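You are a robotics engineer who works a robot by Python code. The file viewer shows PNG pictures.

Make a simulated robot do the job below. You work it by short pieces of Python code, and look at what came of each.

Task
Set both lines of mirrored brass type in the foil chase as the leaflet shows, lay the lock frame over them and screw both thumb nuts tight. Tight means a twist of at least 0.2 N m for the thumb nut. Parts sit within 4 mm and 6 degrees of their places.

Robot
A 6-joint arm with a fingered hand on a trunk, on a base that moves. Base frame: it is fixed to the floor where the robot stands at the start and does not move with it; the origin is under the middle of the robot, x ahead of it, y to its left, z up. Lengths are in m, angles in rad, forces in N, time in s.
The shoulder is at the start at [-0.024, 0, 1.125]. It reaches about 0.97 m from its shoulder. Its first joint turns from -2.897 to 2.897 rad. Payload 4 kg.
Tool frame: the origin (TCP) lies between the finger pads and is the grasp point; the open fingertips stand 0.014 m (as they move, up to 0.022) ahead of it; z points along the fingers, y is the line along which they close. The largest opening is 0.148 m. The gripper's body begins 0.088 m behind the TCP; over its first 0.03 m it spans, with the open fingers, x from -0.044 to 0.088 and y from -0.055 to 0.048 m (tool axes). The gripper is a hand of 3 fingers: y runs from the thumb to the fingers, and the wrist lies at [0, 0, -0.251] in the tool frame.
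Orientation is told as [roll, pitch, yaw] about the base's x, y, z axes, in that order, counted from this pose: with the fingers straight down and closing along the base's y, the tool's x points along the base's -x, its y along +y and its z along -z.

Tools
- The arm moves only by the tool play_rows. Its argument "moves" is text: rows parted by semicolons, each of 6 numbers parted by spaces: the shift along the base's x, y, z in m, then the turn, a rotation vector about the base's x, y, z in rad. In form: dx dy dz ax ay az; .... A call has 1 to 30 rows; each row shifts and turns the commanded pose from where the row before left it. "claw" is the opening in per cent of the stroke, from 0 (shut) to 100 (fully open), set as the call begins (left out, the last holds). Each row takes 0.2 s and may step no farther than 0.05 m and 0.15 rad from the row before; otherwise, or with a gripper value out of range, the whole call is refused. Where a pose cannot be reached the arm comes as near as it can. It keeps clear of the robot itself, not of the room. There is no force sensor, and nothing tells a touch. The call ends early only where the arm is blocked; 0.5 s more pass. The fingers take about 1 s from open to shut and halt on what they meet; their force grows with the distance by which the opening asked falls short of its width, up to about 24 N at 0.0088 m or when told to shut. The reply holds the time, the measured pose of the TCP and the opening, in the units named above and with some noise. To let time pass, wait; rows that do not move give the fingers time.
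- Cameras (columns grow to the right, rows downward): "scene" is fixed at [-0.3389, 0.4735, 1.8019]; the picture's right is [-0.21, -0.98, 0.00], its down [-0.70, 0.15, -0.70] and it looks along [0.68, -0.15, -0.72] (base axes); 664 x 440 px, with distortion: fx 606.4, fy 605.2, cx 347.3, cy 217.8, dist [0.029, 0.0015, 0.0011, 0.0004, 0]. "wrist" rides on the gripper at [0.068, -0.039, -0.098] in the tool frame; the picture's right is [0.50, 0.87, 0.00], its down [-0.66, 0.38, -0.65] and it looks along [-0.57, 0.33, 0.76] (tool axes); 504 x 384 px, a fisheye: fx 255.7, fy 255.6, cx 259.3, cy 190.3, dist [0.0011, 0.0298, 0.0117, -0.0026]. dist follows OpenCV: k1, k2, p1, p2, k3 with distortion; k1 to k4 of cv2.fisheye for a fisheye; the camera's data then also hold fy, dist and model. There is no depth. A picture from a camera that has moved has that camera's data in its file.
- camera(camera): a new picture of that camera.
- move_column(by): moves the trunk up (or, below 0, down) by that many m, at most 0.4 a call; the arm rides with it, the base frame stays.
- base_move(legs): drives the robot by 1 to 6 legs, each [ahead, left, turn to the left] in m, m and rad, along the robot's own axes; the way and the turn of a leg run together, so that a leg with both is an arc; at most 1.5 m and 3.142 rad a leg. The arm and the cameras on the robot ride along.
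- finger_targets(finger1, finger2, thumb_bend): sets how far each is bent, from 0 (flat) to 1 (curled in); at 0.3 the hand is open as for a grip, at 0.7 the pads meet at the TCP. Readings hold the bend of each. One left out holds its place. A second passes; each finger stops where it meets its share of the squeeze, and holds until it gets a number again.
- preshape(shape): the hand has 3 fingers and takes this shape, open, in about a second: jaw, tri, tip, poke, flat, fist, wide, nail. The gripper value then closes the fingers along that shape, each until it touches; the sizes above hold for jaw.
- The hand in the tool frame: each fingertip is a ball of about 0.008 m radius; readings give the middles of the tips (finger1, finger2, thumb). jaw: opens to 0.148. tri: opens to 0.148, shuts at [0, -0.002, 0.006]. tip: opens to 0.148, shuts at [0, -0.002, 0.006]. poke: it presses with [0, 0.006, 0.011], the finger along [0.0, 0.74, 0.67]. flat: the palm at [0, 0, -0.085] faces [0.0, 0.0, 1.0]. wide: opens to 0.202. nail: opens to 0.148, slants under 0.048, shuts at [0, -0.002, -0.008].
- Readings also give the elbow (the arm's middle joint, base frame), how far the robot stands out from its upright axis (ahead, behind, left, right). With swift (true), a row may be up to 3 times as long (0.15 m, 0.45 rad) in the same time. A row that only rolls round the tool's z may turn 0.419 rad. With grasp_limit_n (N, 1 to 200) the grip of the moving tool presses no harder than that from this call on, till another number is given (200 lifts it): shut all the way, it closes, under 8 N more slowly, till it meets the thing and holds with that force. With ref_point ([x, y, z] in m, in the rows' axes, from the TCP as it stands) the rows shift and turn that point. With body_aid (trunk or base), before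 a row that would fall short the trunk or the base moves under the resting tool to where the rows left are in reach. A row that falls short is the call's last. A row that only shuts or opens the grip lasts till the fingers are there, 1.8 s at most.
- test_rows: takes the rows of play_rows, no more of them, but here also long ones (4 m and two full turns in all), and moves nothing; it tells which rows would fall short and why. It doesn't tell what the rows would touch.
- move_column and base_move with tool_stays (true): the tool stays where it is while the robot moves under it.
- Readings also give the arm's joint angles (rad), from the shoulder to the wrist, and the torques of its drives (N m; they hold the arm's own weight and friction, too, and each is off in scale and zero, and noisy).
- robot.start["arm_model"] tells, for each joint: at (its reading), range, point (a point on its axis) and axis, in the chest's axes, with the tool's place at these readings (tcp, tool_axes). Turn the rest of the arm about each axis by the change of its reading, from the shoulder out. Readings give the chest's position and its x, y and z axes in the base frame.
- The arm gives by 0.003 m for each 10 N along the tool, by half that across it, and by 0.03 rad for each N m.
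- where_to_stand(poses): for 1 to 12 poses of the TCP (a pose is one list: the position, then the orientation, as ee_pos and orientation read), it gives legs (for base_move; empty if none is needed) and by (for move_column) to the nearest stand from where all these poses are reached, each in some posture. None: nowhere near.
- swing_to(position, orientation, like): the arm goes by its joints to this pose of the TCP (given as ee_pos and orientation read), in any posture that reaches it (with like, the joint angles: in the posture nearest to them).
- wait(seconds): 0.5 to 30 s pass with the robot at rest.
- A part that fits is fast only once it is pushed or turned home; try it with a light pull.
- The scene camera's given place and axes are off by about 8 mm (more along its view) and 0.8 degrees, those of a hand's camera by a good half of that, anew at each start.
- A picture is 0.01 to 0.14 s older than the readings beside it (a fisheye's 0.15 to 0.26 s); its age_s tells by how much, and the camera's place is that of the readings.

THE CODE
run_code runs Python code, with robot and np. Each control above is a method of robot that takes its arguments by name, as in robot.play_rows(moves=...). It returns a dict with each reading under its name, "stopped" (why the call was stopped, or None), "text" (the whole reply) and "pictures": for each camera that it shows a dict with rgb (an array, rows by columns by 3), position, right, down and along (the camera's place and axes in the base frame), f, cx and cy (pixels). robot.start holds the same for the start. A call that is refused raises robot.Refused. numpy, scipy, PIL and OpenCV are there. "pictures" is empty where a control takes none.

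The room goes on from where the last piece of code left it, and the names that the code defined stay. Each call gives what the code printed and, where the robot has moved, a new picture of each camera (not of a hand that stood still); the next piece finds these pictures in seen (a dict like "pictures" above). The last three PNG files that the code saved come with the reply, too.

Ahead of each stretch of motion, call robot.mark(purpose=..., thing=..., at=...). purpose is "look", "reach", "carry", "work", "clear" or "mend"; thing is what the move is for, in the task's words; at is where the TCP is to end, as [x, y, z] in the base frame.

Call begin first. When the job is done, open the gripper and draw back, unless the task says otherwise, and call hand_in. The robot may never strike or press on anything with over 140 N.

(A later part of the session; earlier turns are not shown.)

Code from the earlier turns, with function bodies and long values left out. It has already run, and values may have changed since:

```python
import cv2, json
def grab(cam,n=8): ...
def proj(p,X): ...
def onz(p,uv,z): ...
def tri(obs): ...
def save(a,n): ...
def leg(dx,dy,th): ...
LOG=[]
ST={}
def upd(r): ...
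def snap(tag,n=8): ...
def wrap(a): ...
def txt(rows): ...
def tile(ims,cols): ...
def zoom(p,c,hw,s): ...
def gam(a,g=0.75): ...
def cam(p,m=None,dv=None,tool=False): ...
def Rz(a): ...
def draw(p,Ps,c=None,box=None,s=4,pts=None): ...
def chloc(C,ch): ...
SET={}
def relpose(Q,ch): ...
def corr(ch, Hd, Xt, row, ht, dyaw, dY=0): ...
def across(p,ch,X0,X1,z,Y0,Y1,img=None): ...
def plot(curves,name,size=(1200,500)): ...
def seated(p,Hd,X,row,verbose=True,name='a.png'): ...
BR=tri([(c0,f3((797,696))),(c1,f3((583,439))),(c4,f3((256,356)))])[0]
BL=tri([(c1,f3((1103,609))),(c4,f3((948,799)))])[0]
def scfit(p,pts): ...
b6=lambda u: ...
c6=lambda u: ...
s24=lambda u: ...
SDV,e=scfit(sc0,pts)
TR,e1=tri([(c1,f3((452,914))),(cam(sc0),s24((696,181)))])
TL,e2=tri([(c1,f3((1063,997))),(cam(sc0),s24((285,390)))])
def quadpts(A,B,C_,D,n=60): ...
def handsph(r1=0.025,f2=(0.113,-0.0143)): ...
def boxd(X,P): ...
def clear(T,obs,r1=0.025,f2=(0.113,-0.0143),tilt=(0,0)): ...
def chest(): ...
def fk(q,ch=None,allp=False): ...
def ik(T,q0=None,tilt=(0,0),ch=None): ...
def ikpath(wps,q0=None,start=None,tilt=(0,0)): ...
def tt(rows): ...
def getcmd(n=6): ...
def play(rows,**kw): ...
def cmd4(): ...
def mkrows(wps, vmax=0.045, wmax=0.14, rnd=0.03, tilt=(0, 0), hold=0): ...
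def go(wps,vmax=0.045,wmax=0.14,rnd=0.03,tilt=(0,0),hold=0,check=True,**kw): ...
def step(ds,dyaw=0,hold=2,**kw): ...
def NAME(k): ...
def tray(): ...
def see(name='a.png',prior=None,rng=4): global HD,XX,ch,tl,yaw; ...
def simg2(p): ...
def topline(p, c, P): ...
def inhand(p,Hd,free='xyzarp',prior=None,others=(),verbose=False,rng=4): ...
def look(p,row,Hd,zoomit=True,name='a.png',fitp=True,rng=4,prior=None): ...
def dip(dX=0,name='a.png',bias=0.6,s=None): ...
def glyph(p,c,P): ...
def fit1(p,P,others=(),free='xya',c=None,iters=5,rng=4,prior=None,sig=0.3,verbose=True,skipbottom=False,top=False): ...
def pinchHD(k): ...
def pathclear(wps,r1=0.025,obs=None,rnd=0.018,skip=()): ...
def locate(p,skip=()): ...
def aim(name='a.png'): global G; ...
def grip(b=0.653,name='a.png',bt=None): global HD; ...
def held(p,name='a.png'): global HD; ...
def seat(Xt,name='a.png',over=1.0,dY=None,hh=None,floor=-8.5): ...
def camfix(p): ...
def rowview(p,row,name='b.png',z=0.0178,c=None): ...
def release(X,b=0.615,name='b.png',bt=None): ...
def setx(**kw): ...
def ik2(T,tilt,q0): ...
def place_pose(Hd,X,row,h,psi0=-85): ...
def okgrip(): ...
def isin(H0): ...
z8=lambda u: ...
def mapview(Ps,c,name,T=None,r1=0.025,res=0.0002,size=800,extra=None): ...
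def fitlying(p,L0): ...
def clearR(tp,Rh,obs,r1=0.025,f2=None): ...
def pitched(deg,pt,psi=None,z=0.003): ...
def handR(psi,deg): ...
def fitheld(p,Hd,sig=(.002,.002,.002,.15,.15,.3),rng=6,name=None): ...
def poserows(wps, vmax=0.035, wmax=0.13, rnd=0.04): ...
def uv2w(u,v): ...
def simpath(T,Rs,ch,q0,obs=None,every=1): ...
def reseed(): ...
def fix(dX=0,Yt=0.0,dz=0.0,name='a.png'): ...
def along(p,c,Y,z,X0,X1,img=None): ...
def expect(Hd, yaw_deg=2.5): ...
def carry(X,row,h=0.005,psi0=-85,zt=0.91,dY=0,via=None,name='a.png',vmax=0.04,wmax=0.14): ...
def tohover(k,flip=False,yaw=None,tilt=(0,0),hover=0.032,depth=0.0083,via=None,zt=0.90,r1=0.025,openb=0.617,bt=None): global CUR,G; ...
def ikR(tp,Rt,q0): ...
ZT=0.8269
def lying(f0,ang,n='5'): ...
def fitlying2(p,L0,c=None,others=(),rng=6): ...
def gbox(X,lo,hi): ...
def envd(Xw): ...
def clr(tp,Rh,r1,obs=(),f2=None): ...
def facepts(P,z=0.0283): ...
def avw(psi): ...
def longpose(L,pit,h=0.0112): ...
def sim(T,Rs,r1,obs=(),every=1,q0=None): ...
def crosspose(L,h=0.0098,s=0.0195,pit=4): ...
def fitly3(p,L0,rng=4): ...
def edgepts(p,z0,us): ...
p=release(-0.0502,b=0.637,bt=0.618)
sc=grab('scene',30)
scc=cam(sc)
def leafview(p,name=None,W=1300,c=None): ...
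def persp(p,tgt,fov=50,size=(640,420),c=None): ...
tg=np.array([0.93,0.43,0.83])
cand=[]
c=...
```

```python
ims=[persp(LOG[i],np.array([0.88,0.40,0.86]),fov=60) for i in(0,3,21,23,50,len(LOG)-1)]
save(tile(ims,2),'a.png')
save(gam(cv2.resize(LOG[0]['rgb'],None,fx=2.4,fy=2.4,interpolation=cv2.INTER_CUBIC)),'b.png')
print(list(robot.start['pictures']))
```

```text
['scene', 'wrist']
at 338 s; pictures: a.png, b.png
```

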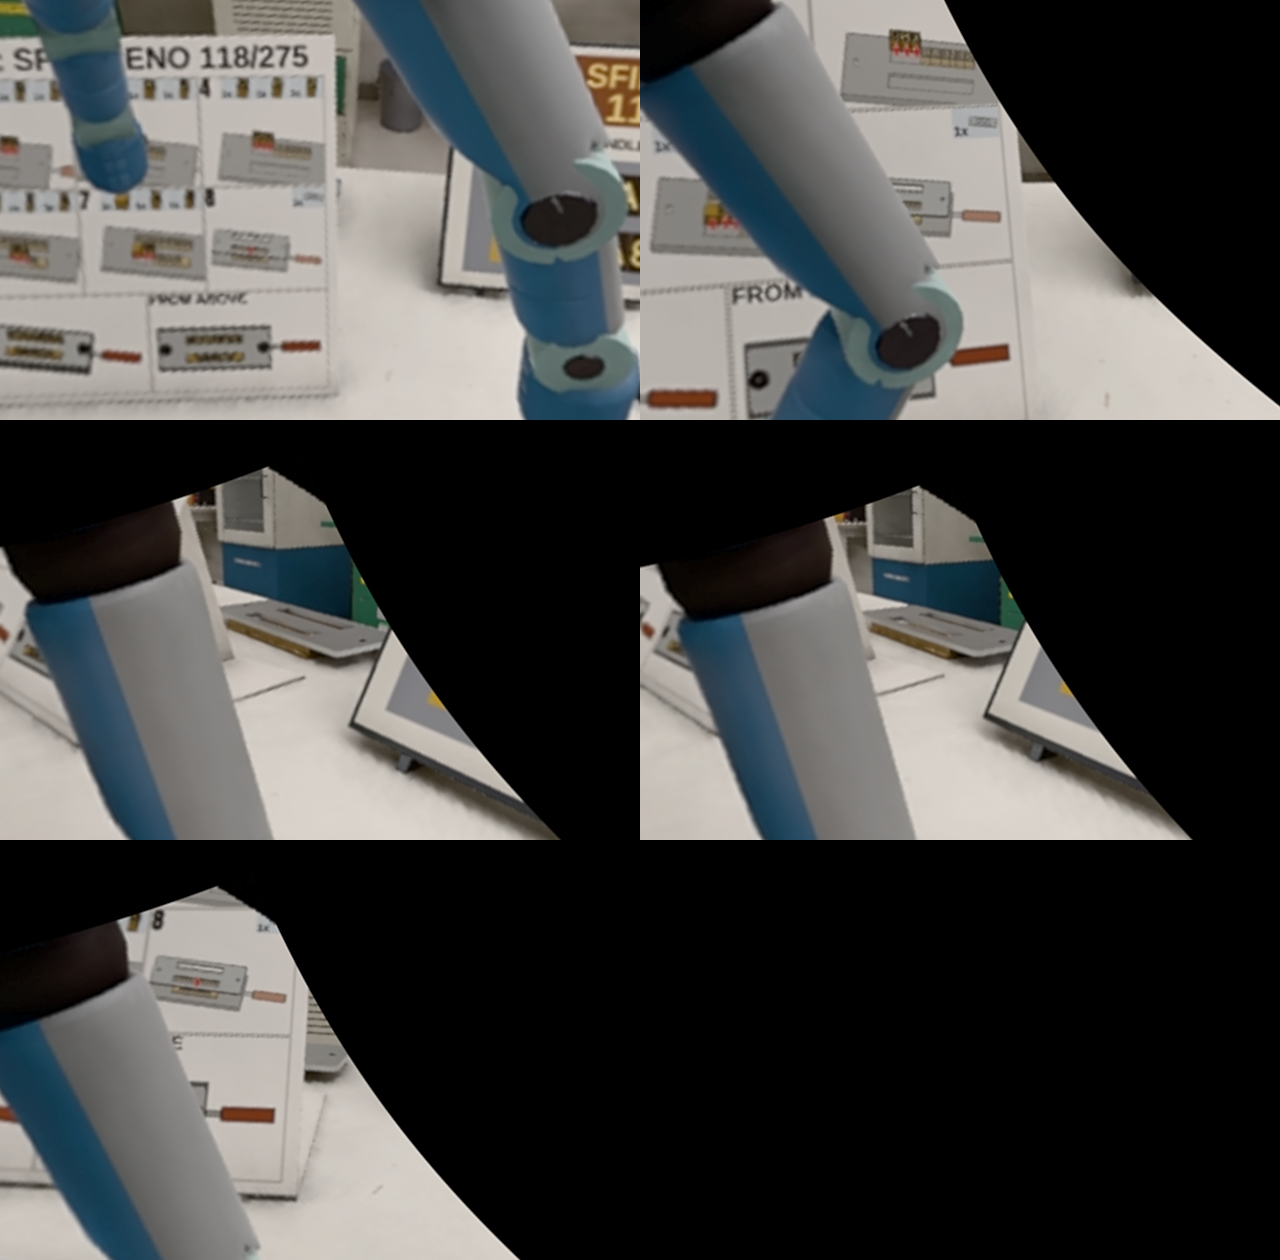

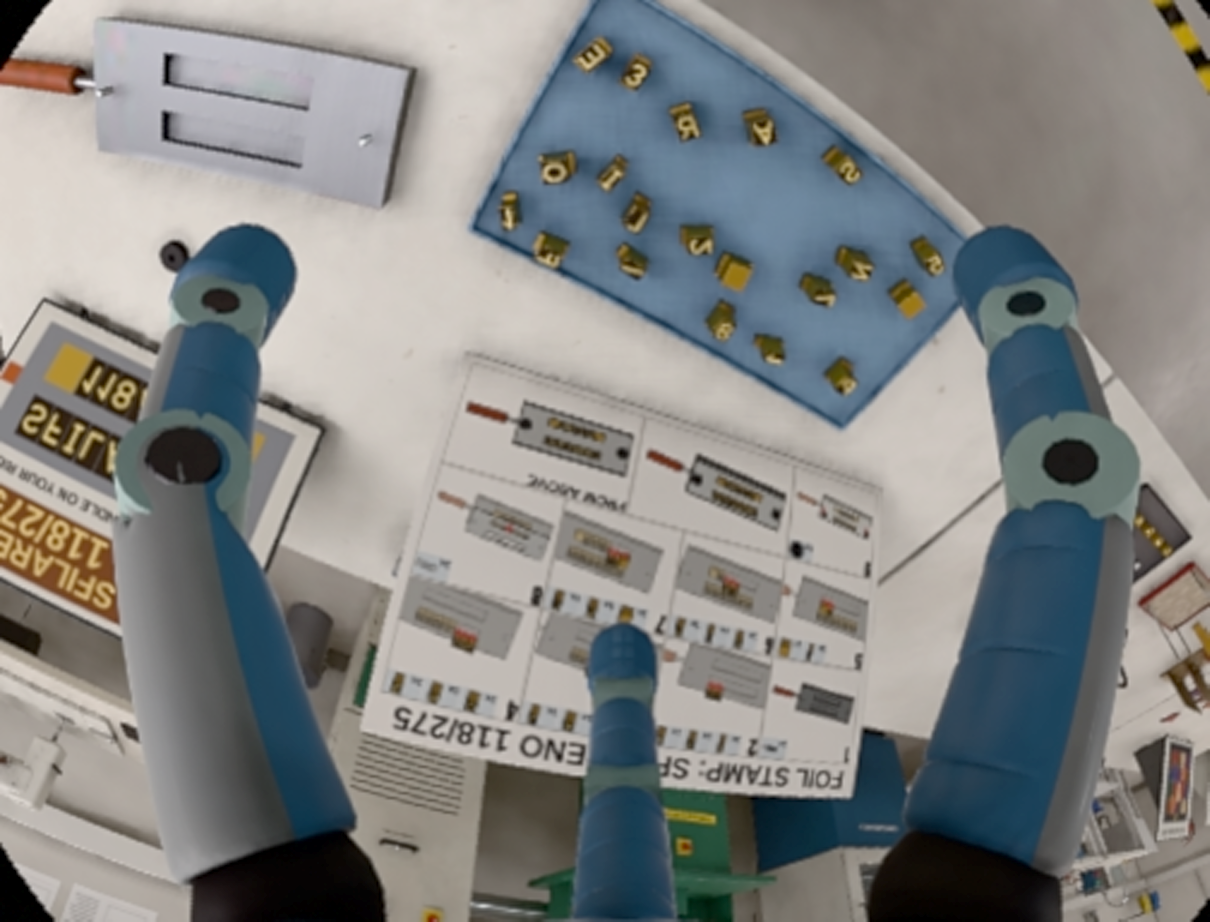

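```python
def pview(p,tgt,fov,size):
    c=cam(p); f=(tgt-c['position']); f/=np.linalg.norm(f); r=np.cross(f,[0,0,1.]); r/=np.linalg.norm(r); d=np.cross(f,r); k=np.tan(np.radians(fov/2))/(size[0]/2)
    im=persp(p,tgt,fov,size)
    def back(uv):
        uv=np.atleast_2d(uv).astype(float); D=f+((uv[:,0]-size[0]/2)*k)[:,None]*r+((uv[:,1]-size[1]/2)*k)[:,None]*d; return proj(c,c['position']+D)
    return im,back
tg=np.array([0.90,0.50,0.84]); VW={}
for i in(21,23,50): VW[i]=pview(LOG[i],tg if i!=50 else np.array([0.95,0.43,0.84]),26,(1300,420))
save(np.vstack([VW[i][0] for i in(21,23,50)]),'a.png')
```

```text
at 338 s; pictures: a.png
```

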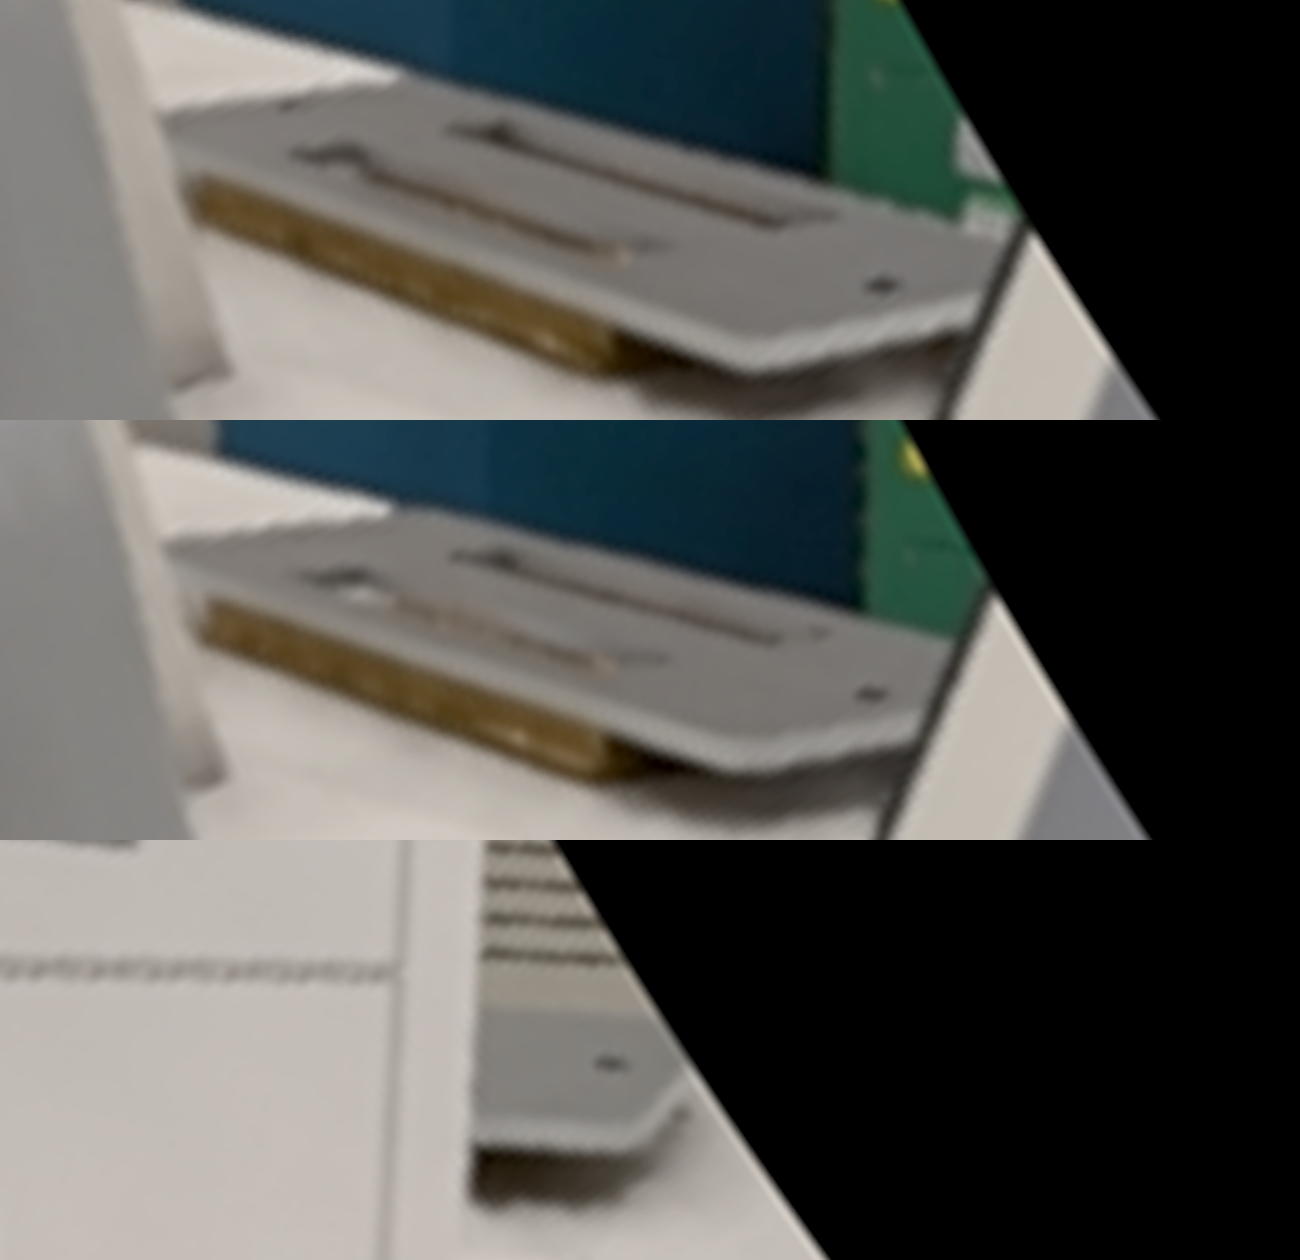

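```python
def w2uv(X): X=np.array(X); return np.array([X[...,:2]@uv2w(1,0),X[...,:2]@uv2w(0,1),X[...,2]]).T
for nm,obs in(('hole',{21:(881,286),23:(872,694-420),50:(611,1062-840)}),('corner',{21:(748,343),23:(738,745-420),50:(632,1124-840)})):
    X,res=tri([(cam(LOG[i]),VW[i][1](u)) for i,u in obs.items()]); print(nm,X.round(4),w2uv(X).round(3),res)
    if nm=='hole': zf=X[2]
c=cam(LOG[21])
for nm,u,z in(('far hole',(290,105),zf),('farcorner',(415,76),zf),('nearleft',(150,118),zf),('block bottom',(608,377),ZT),('block left',(195,215),ZT),('stand foot',(228,372),ZT)):
    X=onz(c,VW[21][1](u),z); print(nm,X.round(3),w2uv(X).round(3))
print([w2uv(x).round(3) for x in(BR,BL,TR,TL)])
print(ST['stands out'],ST['robot x, y, heading'],w2uv(np.r_[ST['robot x, y, heading'][:2],0]),ST['trunk travel left (down, up)'])
print(robot.start['text'][:1500] if 'text' in robot.start else '')
```

```text
hole [0.9256 0.4214 0.8429] [ 1.017 -0.009  0.843] [array([[-0.1,  0.4]]), array([[-0.1,  0. ]]), array([[ 0.2, -0.4]])]
corner [0.8918 0.3902 0.8428] [ 0.973 -0.023  0.843] [array([[-0.2,  0.3]]), array([[-0.1,  0.2]]), array([[ 0.2, -0.4]])]
far hole [0.837 0.616 0.843] [1.019 0.205 0.843]
farcorner [0.872 0.647 0.843] [1.064 0.218 0.843]
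nearleft [0.803 0.608 0.843] [0.984 0.212 0.843]
block bottom [0.875 0.426 0.827] [0.973 0.016 0.827]
block left [0.81  0.573 0.827] [0.976 0.177 0.827]
stand foot [0.807 0.445 0.827] [0.919 0.062 0.827]
[array([ 0.75 , -0.049,  0.828]), array([0.689, 0.369, 0.824]), array([ 0.897, -0.026,  1.09 ]), array([0.836, 0.389, 1.089])]
[0.557, 0.278, 0.34, 0.347] [0.1164, -0.0877, 0.647] [ 0.06847336 -0.12865321  0.        ] [-0.275, 0.042]
clock: 0.0
ee_pos: [0.3425, 0.0465, 1.1499]
orientation: [0.001, -0.001, 0.002]
width: 0.1477
shape: jaw
bend: [0.3, 0.3, 0.3]
fingertips: [[0.0718, 0.0411, 0.0062], [-0.0707, 0.0409, 0.0066], [0.0001, -0.0821, 0.0064]]
joint angles: [-0.14, -0.136, 0.0, 1.974, -0.019, 1.173, -1.426]
joint torques: [-1.09, -8.6, -0.22, -6.45, -0.08, -0.01, -0.01]
elbow: [0.0121, -0.0009, 1.498]
trunk travel left (down, up): [-0.275, 0.042]
robot x, y, heading: [-0.0008, 0.0029, 0.0]
stands out: [0.425, 0.278, 0.34, 0.26]
chest position: [-0.0534, 0.001, 1.129]
chest axes: [[0.9912, 0.0, -0.1322], [0.0, 1.0, 0.0], [0.1322, 0.0, 0.9912]]
at 338 s; pictures: none, as the robot has not moved
```

```python
def floorview(p,c=None,z=0.0,cen=(1.0,-0.4),size=(4.0,4.0),res=0.004,grid=True):
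    c=c or cam(p); w=int(size[0]/res); h=int(size[1]/res); U,V=np.meshgrid((np.arange(w)-w/2)*res,(np.arange(h)-h/2)*res)
    u=cen[0]-V; v=cen[1]-U; X=np.dstack([u*np.cos(.436)-v*np.sin(.436),u*np.sin(.436)+v*np.cos(.436),np.full(U.shape,z)])
    uv=proj(c,X).astype(np.float32); d=X-c['position']; ok=(d@c['along'])/np.linalg.norm(d,axis=2)>(0.05 if p['rgb'].shape[1]<600 else 0.6)
    im=gam(cv2.remap(p['rgb'],uv[...,0],uv[...,1],cv2.INTER_CUBIC)).copy(); im[~ok]=0
    tp=lambda u,v:(int(w/2-(v-cen[1])/res),int(h/2-(u-cen[0])/res))
    if grid:
        for a in np.arange(-3,4,0.5):
            cv2.line(im,tp(a,-5),tp(a,5),(0,160,0),1); cv2.line(im,tp(-5,a),tp(5,a),(0,160,0),1)
            cv2.putText(im,'u%.1f'%a,(2,tp(a,0)[1]-2),0,0.45,(255,0,0)); cv2.putText(im,'v%.1f'%a,(tp(0,a)[0]+2,12),0,0.45,(255,0,0))
        cv2.rectangle(im,tp(0.439,-0.55),tp(1.12,0.48),(255,0,0),1)
    return im
save(floorview(sc,scc,cen=(1.3,-0.3),size=(4.4,3.6),res=0.0035),'a.png')
save(gam(cv2.resize(robot.start['pictures']['scene']['rgb'],None,fx=2,fy=2,interpolation=cv2.INTER_CUBIC)),'b.png')
save(gam(cv2.resize(robot.start['pictures']['wrist']['rgb'],None,fx=2.4,fy=2.4,interpolation=cv2.INTER_CUBIC)),'c.png')
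```

```text
at 338 s; pictures: a.png, b.png, c.png
```

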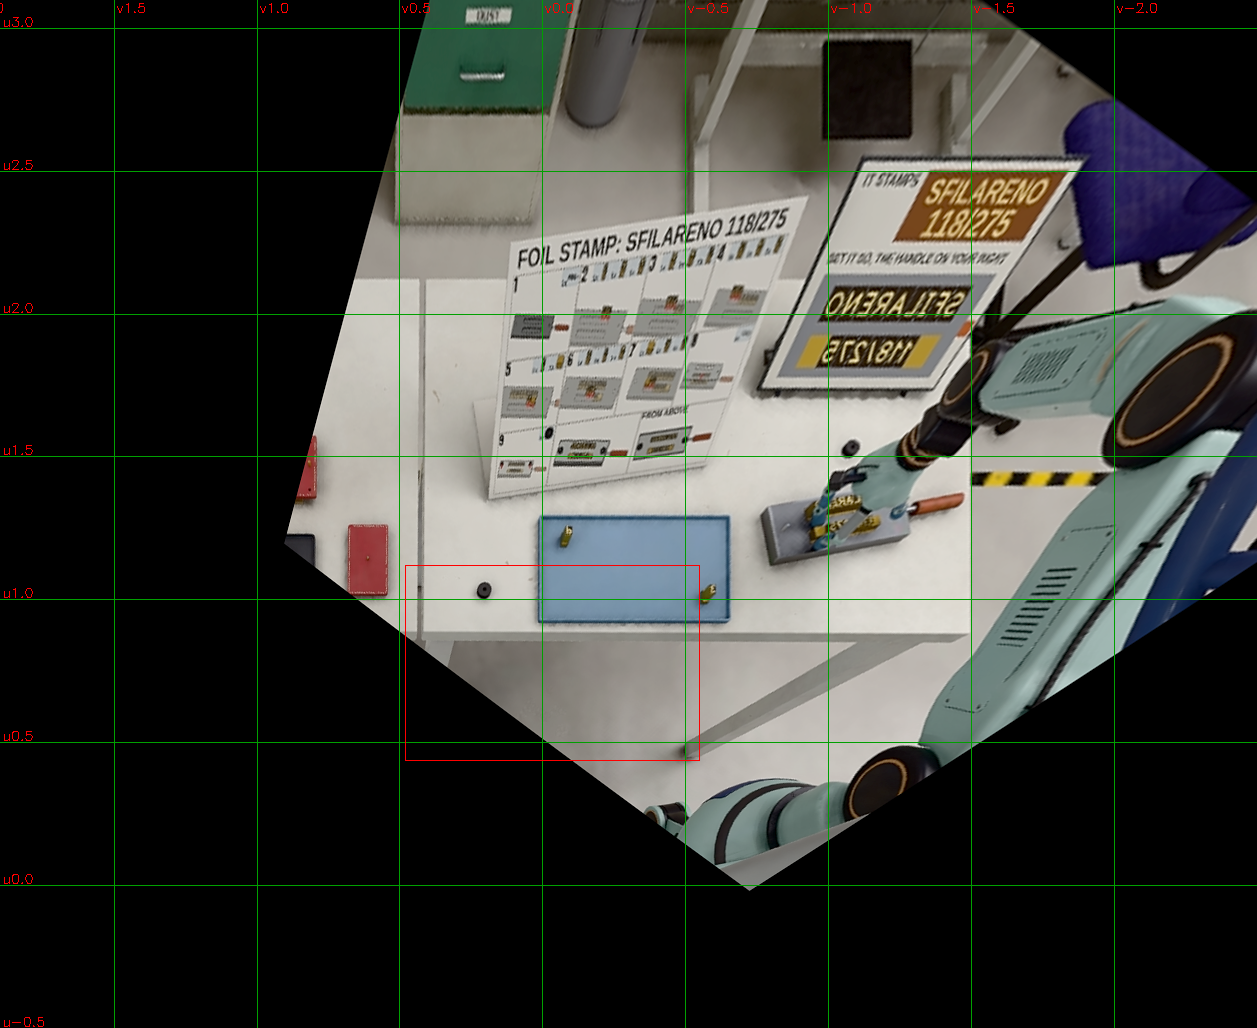

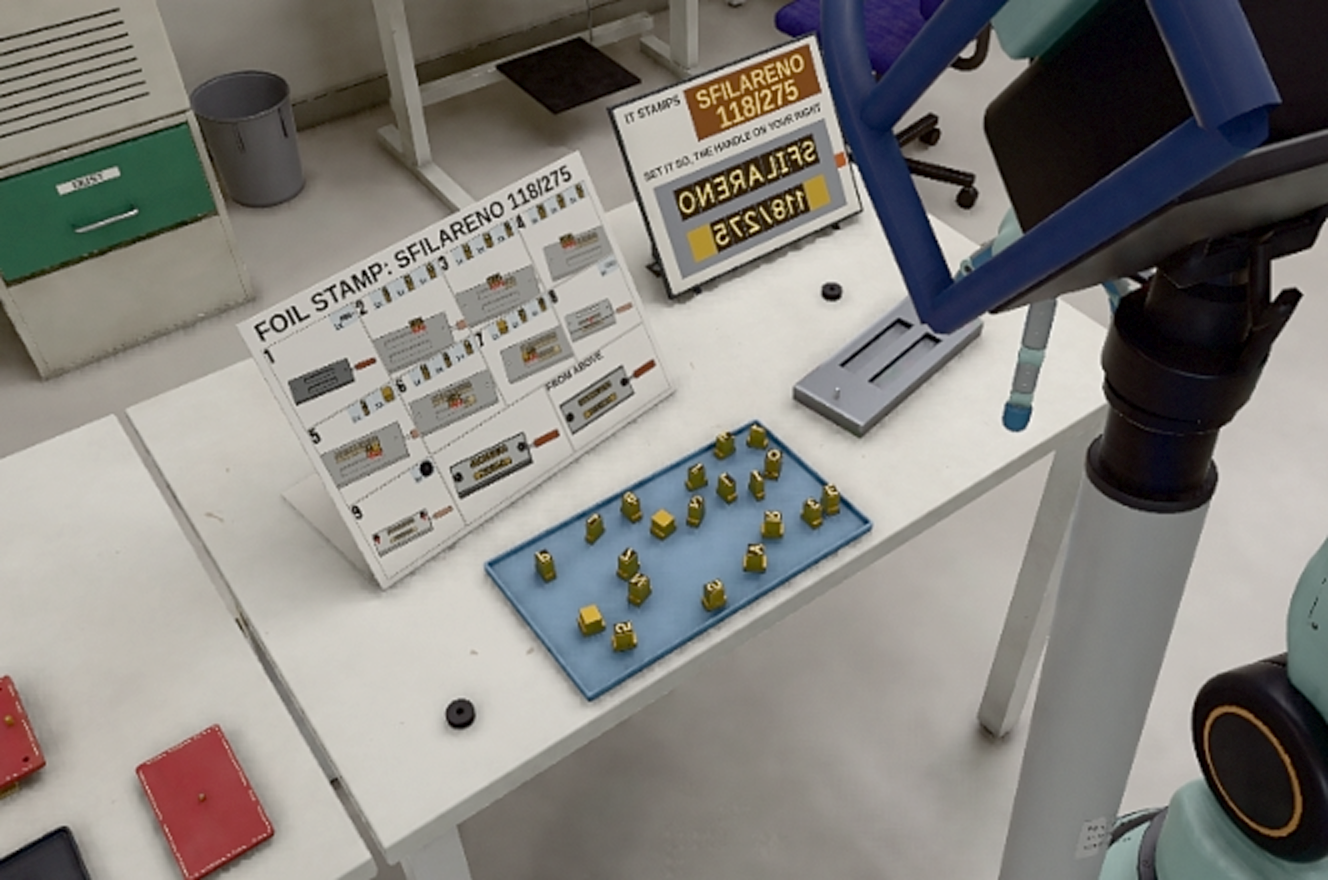

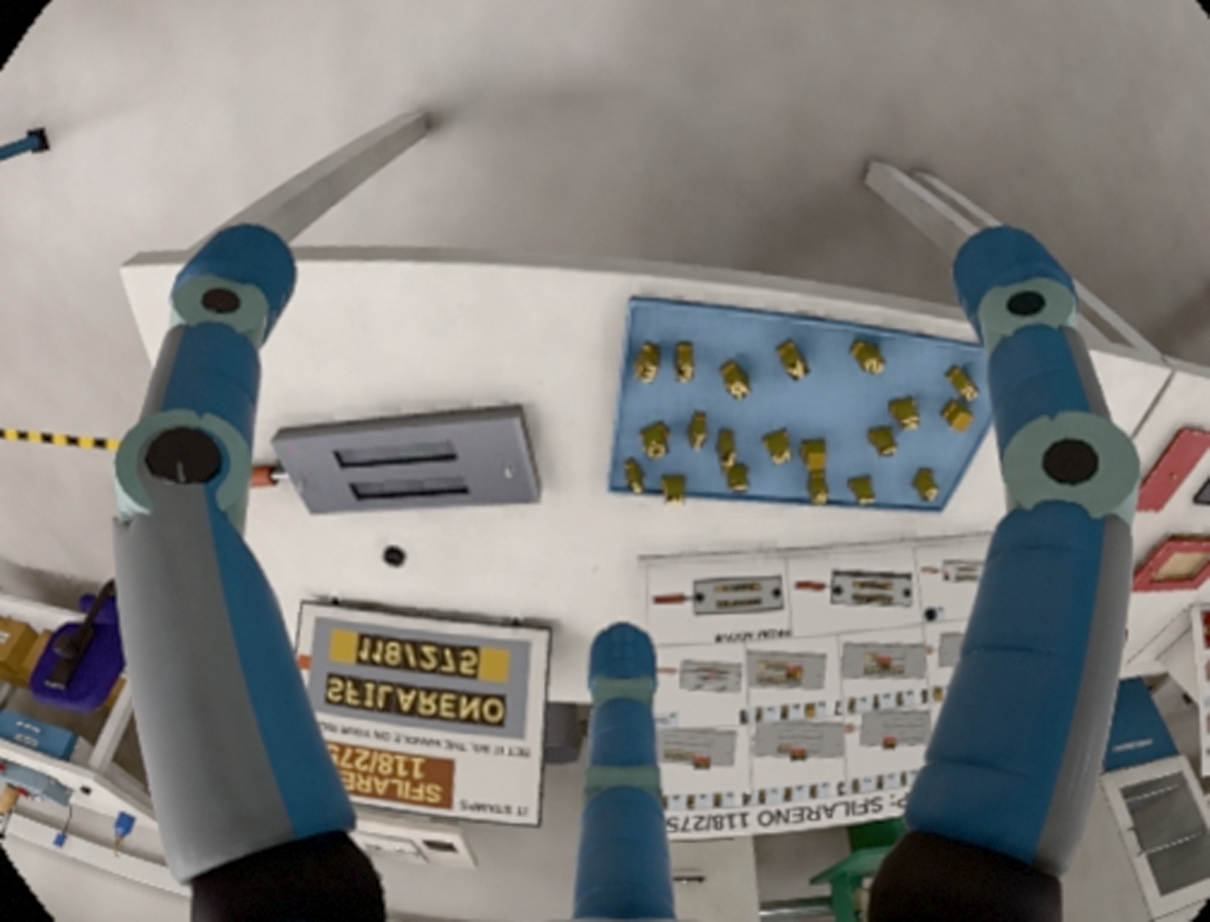

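```python
p0=dict(robot.start['pictures']['wrist']); 
for k in('position','right','down','along'): p0[k]=np.array(p0[k])
try: c0=cam(p0)
except Exception as e: print(e); c0=p0
ims=[floorview(p0,c0,cen=(0.9,-1.1),size=(3.2,3.4),res=0.005)]
for tag in('hover5b','hover2','relQ2','hover5L2','hover5L'):
    q_=[q for q in LOG if q['tag']==tag][-1]; ims.append(floorview(q_,cen=(0.9,-1.1),size=(3.2,3.4),res=0.005))
save(tile(ims[:4],2),'a.png'); save(tile(ims[4:],2),'b.png')
q_=LOG[-1]; save(np.vstack([persp([q for q in LOG if q['tag']==t][-1],np.r_[uv2w(1.0,-1.7),0.4],fov=110,size=(1300,520)) for t in('hover5L','hover5b')]),'c.png')
```

```text
at 338 s; pictures: a.png, b.png, c.png
```

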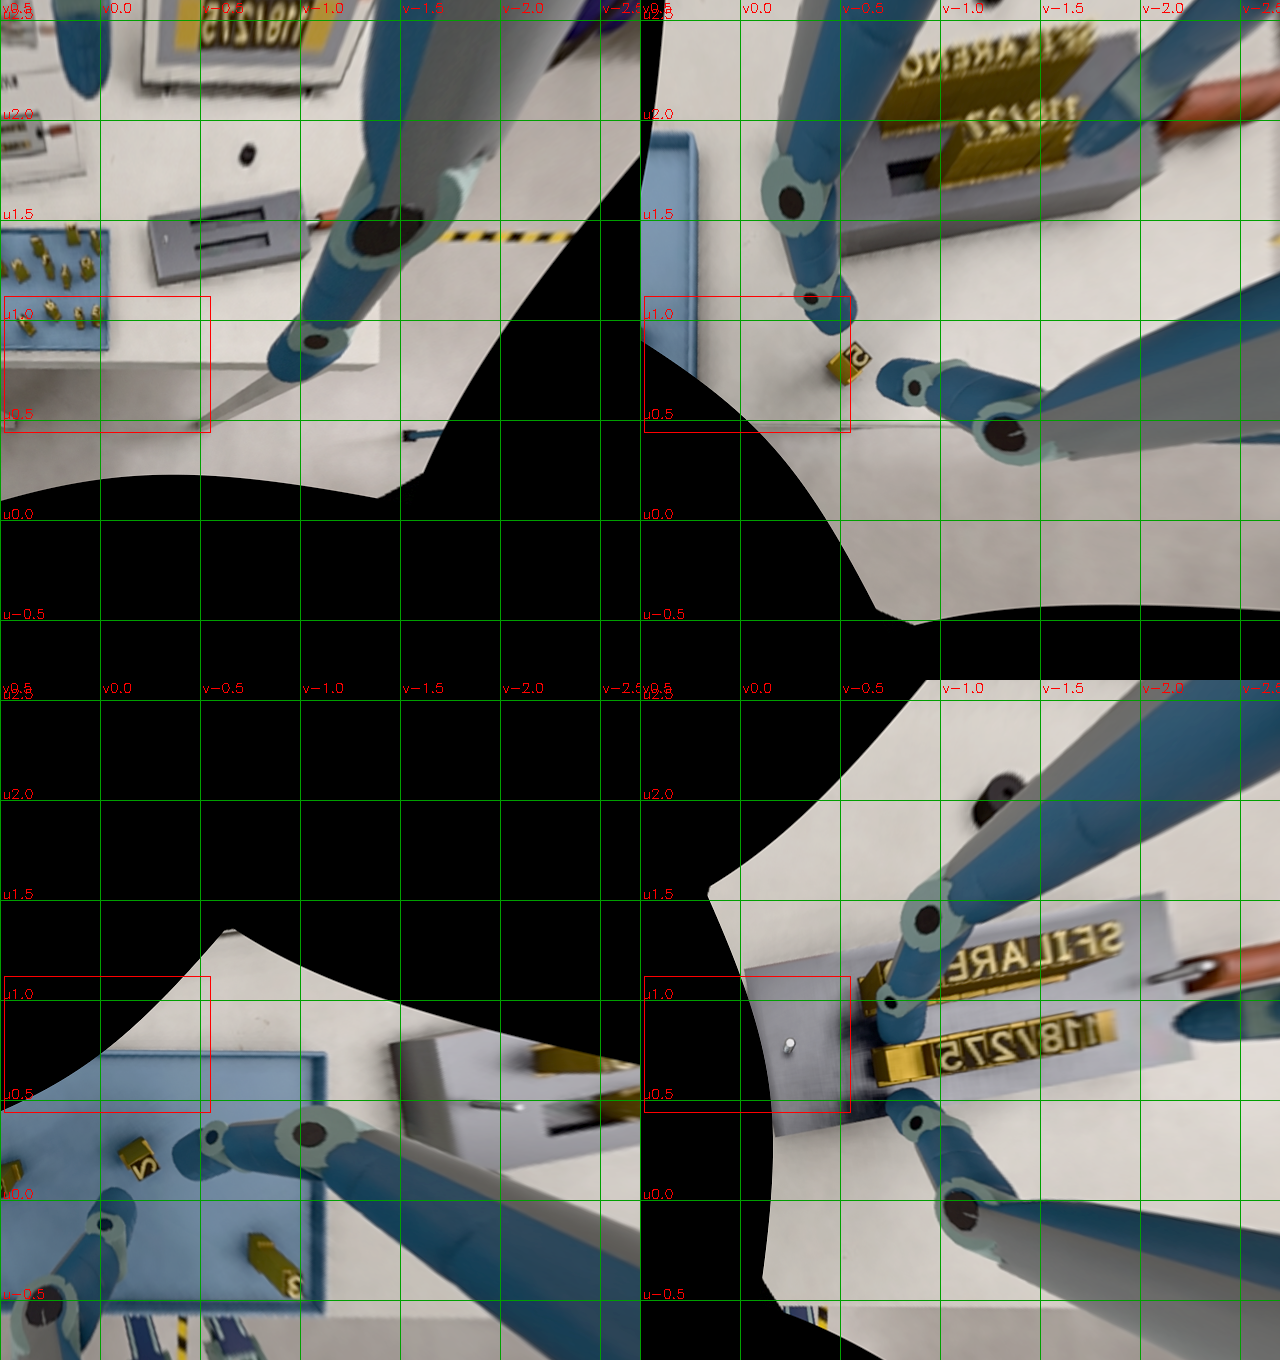

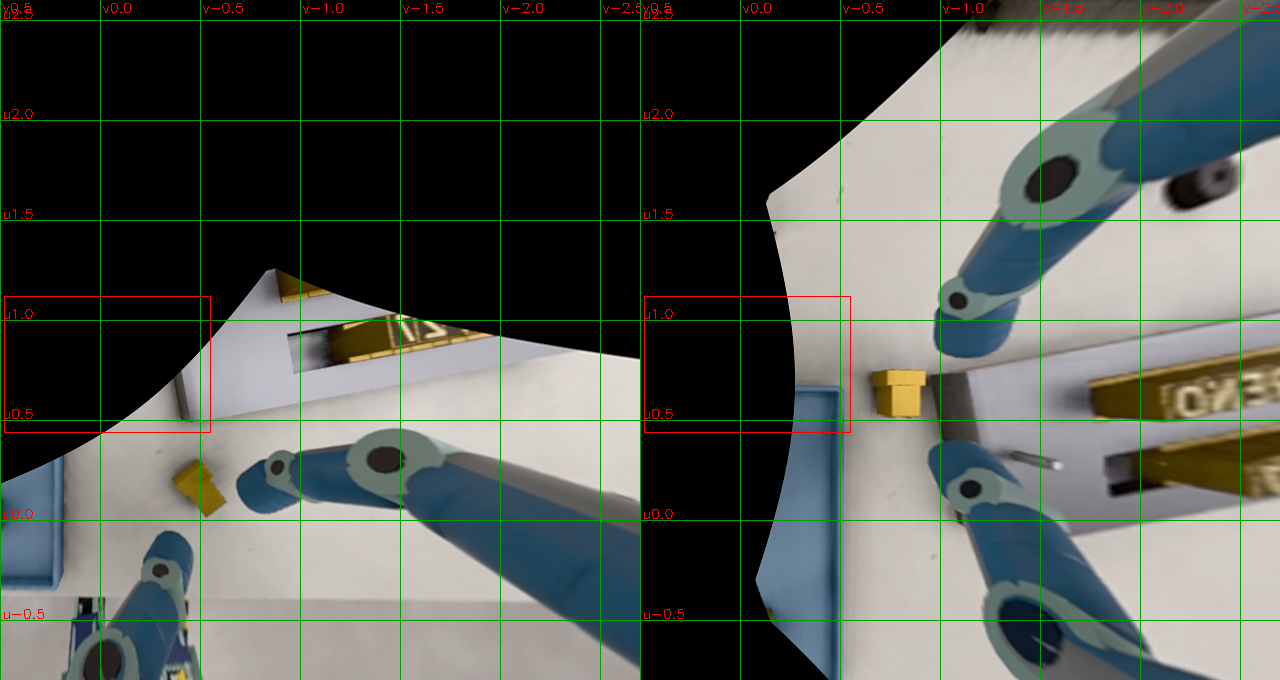

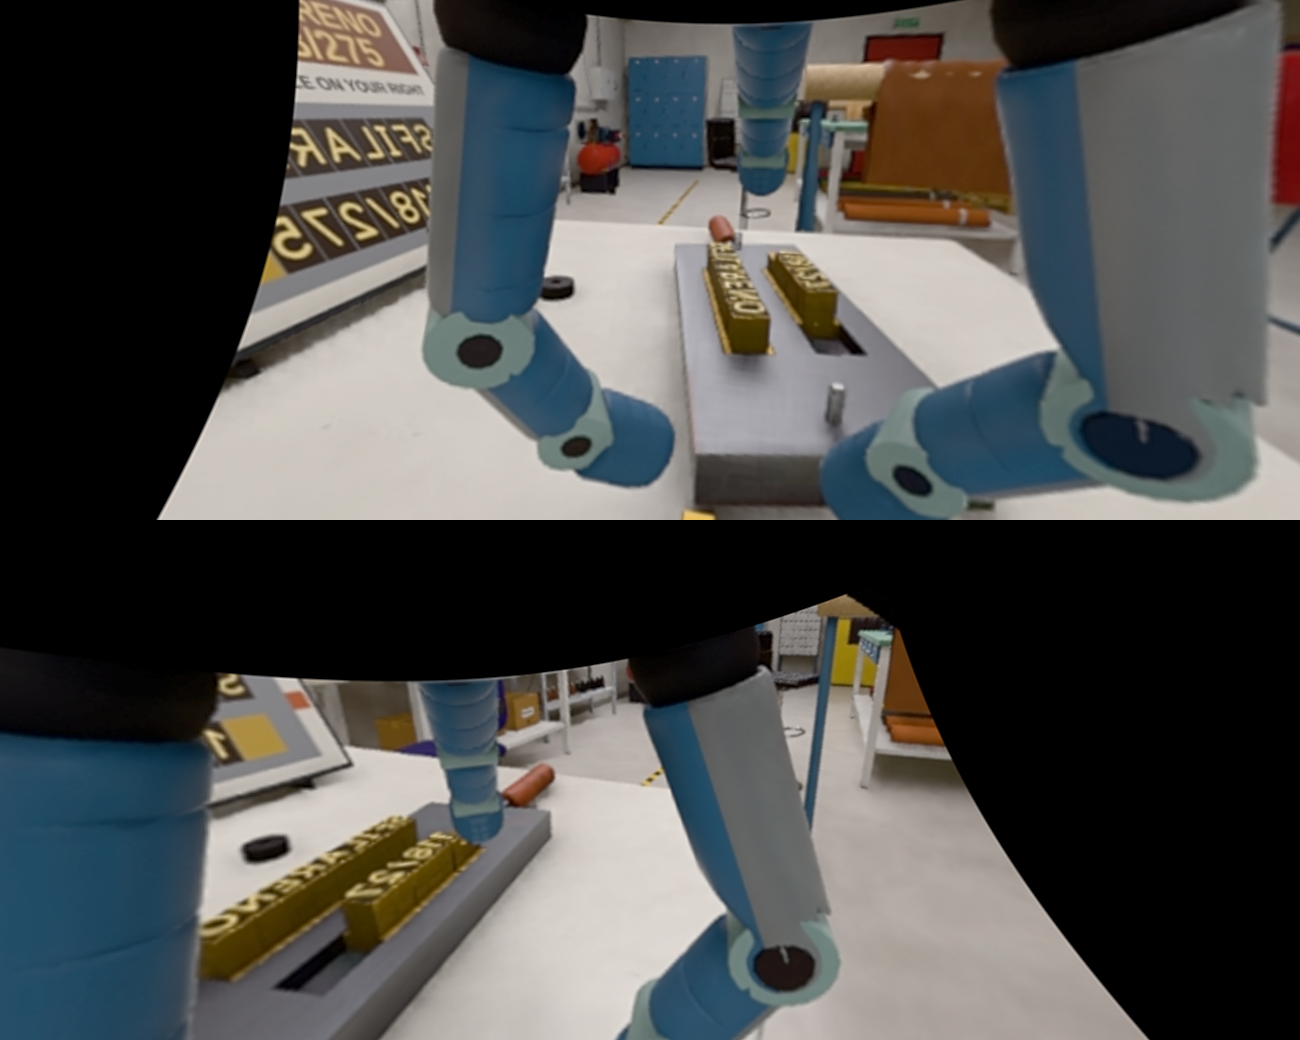

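```python
q_=[q for q in LOG if q['tag']=='hover5L2'][-1]; c=cam(q_)
for u in((265,290),(311,302)): print('rack foot',w2uv(onz(c,np.array([u],float),0.0)).round(2))
q2=[q for q in LOG if q['tag']=='hover2'][-1]
for u in((294,311),(336,321)): print('rack foot',w2uv(onz(cam(q2),np.array([u],float),0.0)).round(2))
save(np.vstack([persp(q_,np.r_[uv2w(-0.4,-1.3),0.2],fov=110,size=(1300,560)),persp(q2,np.r_[uv2w(-0.4,-1.3),0.2],fov=100,size=(1300,560))]),'a.png')
save(floorview(q_,cen=(-0.4,-1.0),size=(3.6,3.0),res=0.004),'b.png')
ps=dict(robot.start['pictures']['scene']); 
save(np.hstack([gam(zoom(ps,(440,65),65,5)),gam(zoom(sc,(440,65),65,5))]),'c.png')
for u in((483,99),(464,70),(372,5)): print('caster',w2uv(onz(scc,np.array([u],float),0.02)).round(2))
for u in((388,9),(412,25),(440,38)): print('seat',w2uv(onz(scc,np.array([u],float),0.47)).round(2))
```

```text
rack foot [-1.22 -1.54 -0.  ]
rack foot [-1.23 -2.17  0.  ]
rack foot [-1.21 -1.54  0.  ]
rack foot [-1.24 -2.21  0.  ]
caster [ 1.59 -1.6   0.02]
caster [ 1.85 -1.72  0.02]
caster [ 2.76 -1.79  0.02]
seat [ 1.96 -1.23  0.47]
seat [ 1.78 -1.22  0.47]
seat [ 1.61 -1.24  0.47]
at 338 s; pictures: a.png, b.png, c.png
```

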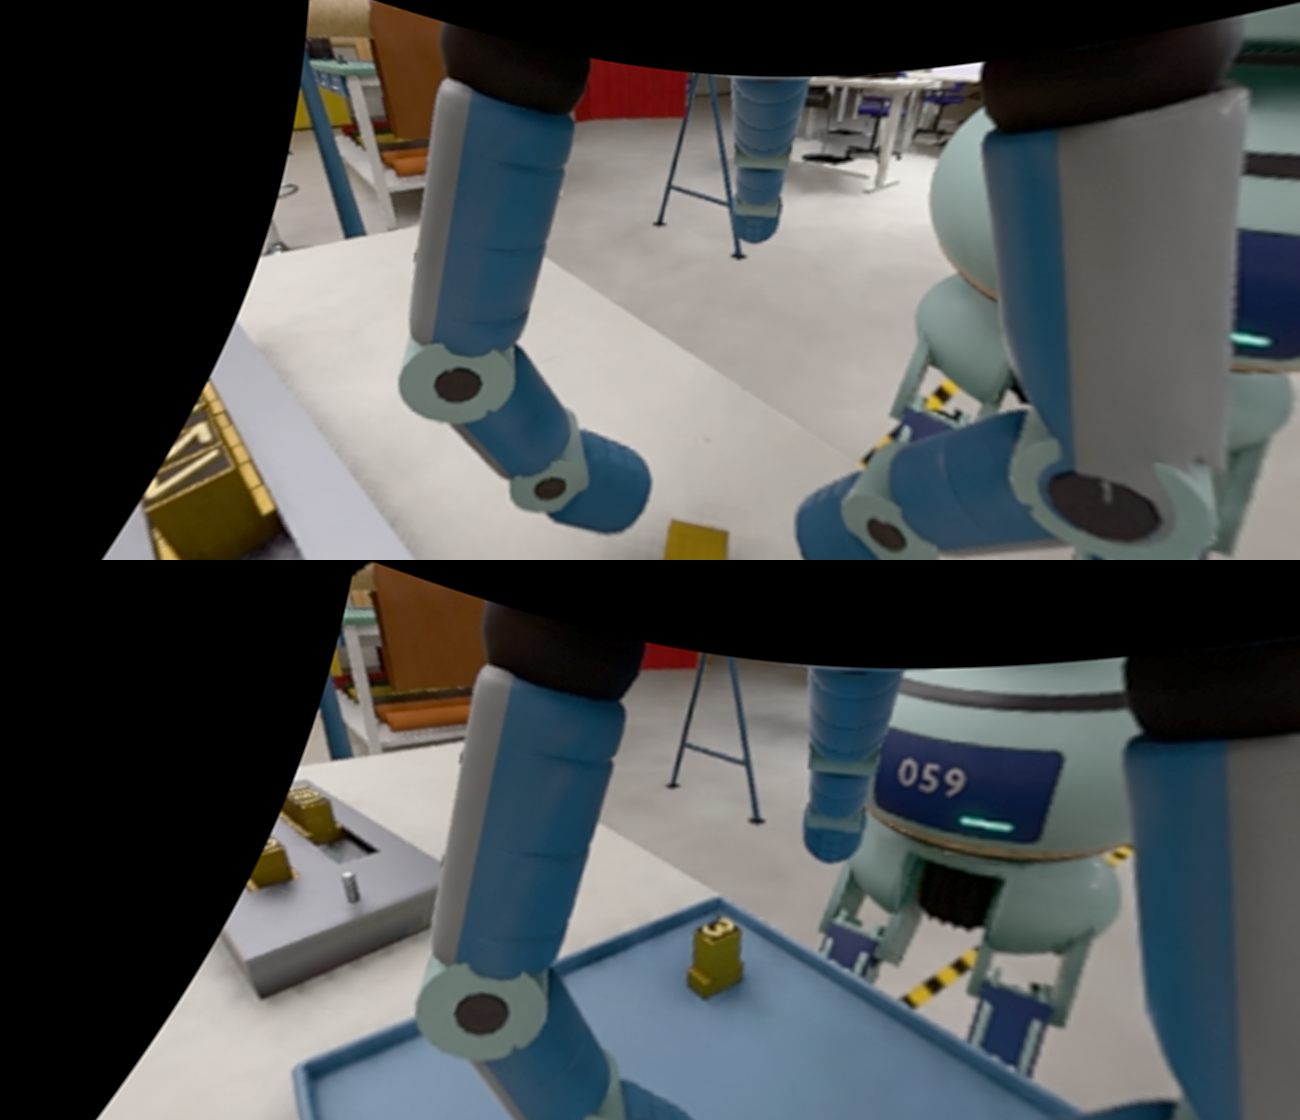

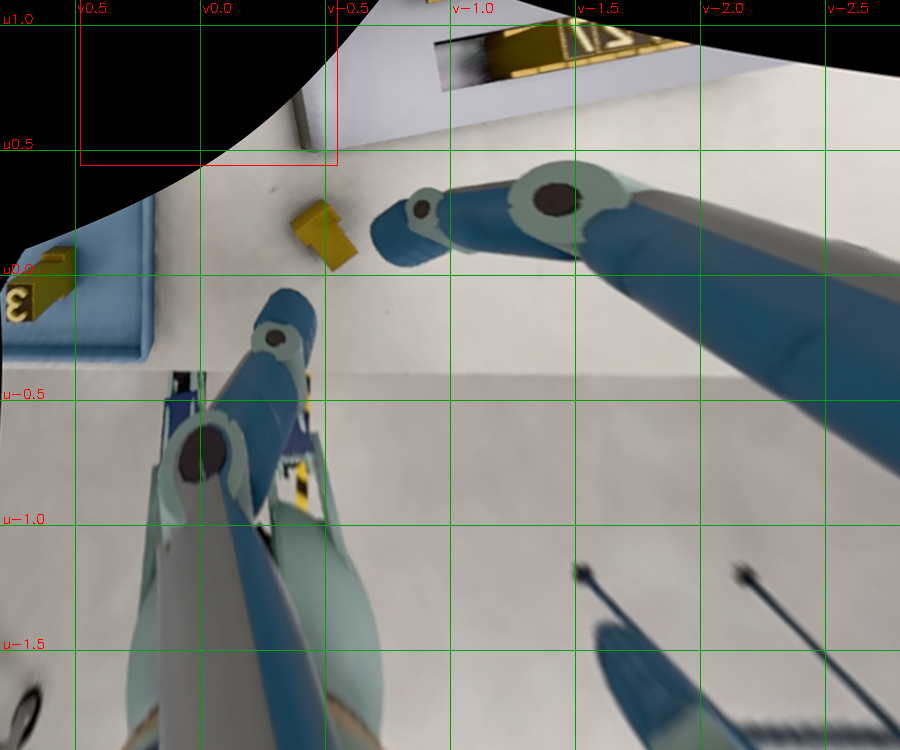

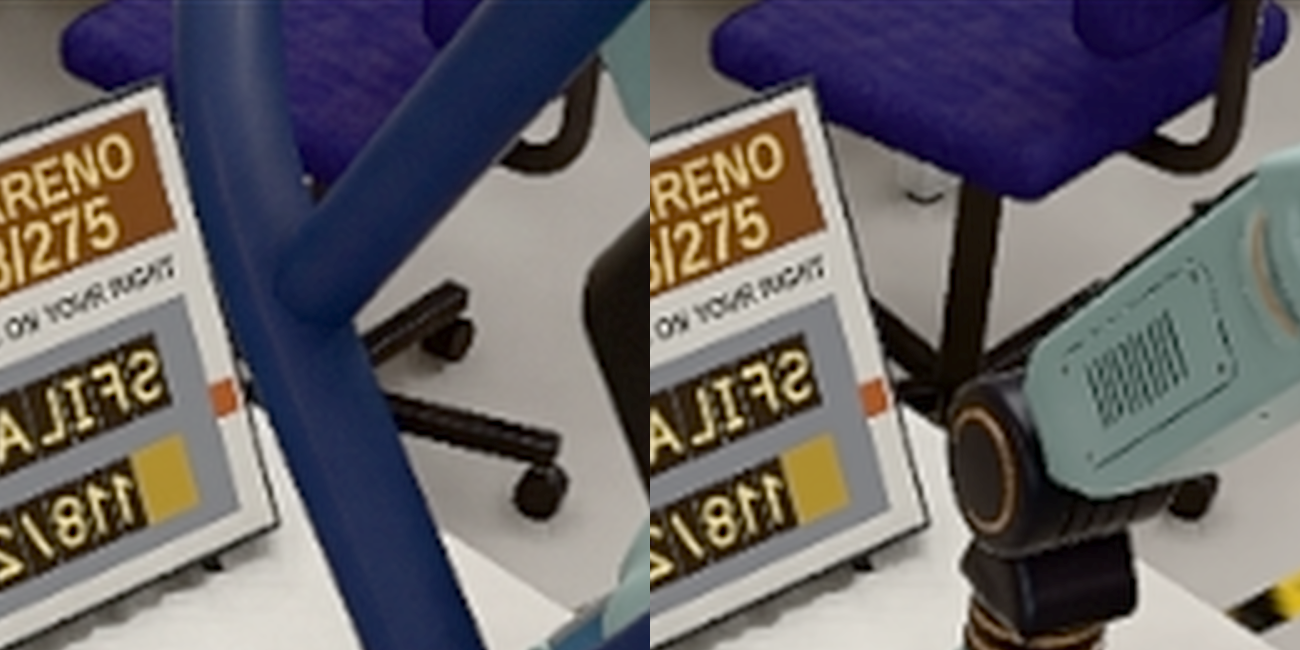

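```python
def basepose(): x,y,h=ST['robot x, y, heading']; return np.array([x,y]),h
bp,hd=basepose(); tvl=np.r_[bp+0.37*np.array([np.cos(hd),np.sin(hd)]),1.15,hd-np.radians(30)]
c=cmd4(); up=c+(0,0,0.045,0)
robot.mark(purpose='clear',thing='brass type blank',at=up[:3].round(4).tolist())
rows=mkrows([up,np.r_[0.75*c[:2]+0.25*tvl[:2],1.02,c[3]+0.4],tvl],0.045,0.14,0.03,(0,0),0)
t=robot.test_rows(moves=txt(rows))['text']; print(t,len(rows)); assert t.startswith('every')
zs=np.cumsum([x[2] for x in rows]); n=int(np.argmax(zs>0.04))+1; print(n,np.cumsum(rows,0)[n-1].round(3))
r=play(rows[:n])
robot.mark(purpose='reach',thing='lock frame',at=np.r_[uv2w(1.0,0.099),0.845].round(4).tolist())
r=play(rows[n:],claw=100,grasp_limit_n=20); print(r['ee_pos'],r['stands out'],r['fingertips'],r['elbow'])
p=snap('travel',6)
```

```text
every row is in reach
fingertips at the last pose, as now bent (base frame): [[0.395, 0.144, 1.145], [0.499, 0.202, 1.163], [0.415, 0.112, 1.145]] 15
2 [-0.009  0.004  0.062 -0.     0.     0.061]
[0.4115, 0.1371, 1.1515] [0.46, 0.278, 0.34, 0.26] [[0.0712, 0.0414, 0.0056], [-0.0706, 0.0406, 0.0061], [0.0005, -0.0833, 0.0055]] [0.1477, -0.0691, 1.4946]
at 342 s; pictures: scene, wrist
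```

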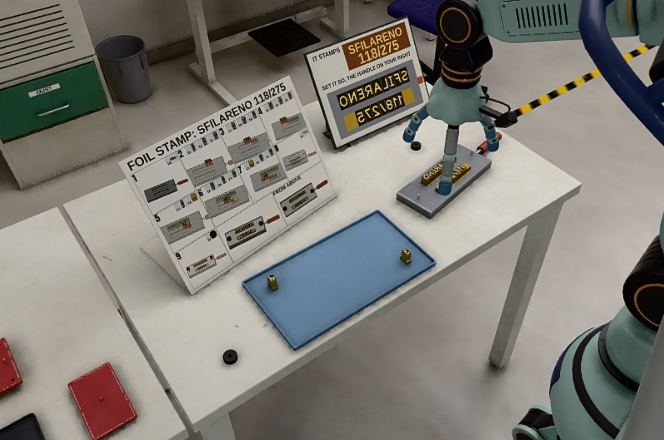

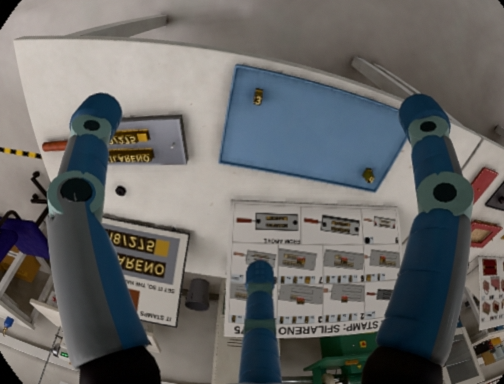

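```python
c=cam(p)
SG={}
for nm,a,b in(('TL',(177,326),(304.5,54.5)),('BL',(192,231),(335.5,148))):
    X,res=tri([(c,np.array([a],float)),(scc,np.array([b],float))]); SG[nm]=X; print(nm,w2uv(X).round(3),res)
SG['TR']=onz(scc,np.array([[408.5,17.5]]),SG['TL'][2]); SG['BR']=onz(scc,np.array([[431,106.]]),SG['BL'][2]); print(w2uv(SG['TR']).round(3),w2uv(SG['BR']).round(3))
print('table corner',w2uv(onz(c,np.array([[15,39.]]),ZT)).round(3),w2uv(onz(scc,np.array([[581,184.]]),ZT)).round(3),'rear',w2uv(onz(scc,np.array([[64,204.],[310,103]]),ZT)).round(3))
def legs_to(poses):
    bp,hd=basepose(); L=[]
    for u,v,h in poses:
        w=uv2w(u,v); hw=0.436+np.radians(h); d=Rz(-hd)[:2,:2]@(w-bp); L.append([round(x,4) for x in leg(d[0],d[1],wrap(hw-hd))]); bp,hd=w,hw
    return L
L=legs_to([(0.0,-0.72,3),(0.30,-1.02,0),(0.92,-1.03,16)]); print(L)
```

```text
TL [ 1.002 -0.134  1.052] [array([[-0.4,  0.4]]), array([[-0.2,  0.6]])]
BL [ 0.87  -0.13   0.846] [array([[-0.8,  1.9]]), array([[0.3, 2.1]])]
[ 0.997 -0.462  1.052] [ 0.871 -0.455  0.846]
table corner [ 0.434 -0.536  0.827] [ 0.431 -0.545  0.827] rear [[ 1.103  0.481  0.827]
 [ 1.104 -0.211  0.827]]
[[-0.1451, -0.578, -0.1566], [0.2921, -0.3078, -0.0524], [0.6146, -0.0965, 0.2793]]
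at 342 s; pictures: none, as the robot has not moved
```

```python
robot.mark(purpose='reach',thing='lock frame',at=np.r_[uv2w(1.0,0.099),0.845].round(4).tolist())
r=upd(robot.base_move(legs=L)); print(r['stopped'],r['clock'],w2uv(np.r_[r['robot x, y, heading'][:2],0]).round(3),np.degrees(r['robot x, y, heading'][2]-0.436),r['ee_pos'],r['stands out'])
p=snap('lane',8); sc=grab('scene',4); sc['dv']=SDV
save(floorview(p,cen=(1.5,-0.5),size=(3.0,2.6),res=0.003),'a.png')
save(persp(p,np.r_[uv2w(1.6,-0.2),0.4],fov=110,size=(1300,800)),'b.png')
```

```text
None 354.4 [ 0.921 -1.032  0.   ] 16.443888720254627 [1.5402, -0.3015, 1.1513] [0.46, 0.278, 0.34, 0.26]
at 354 s; pictures: scene, wrist, a.png, b.png
```

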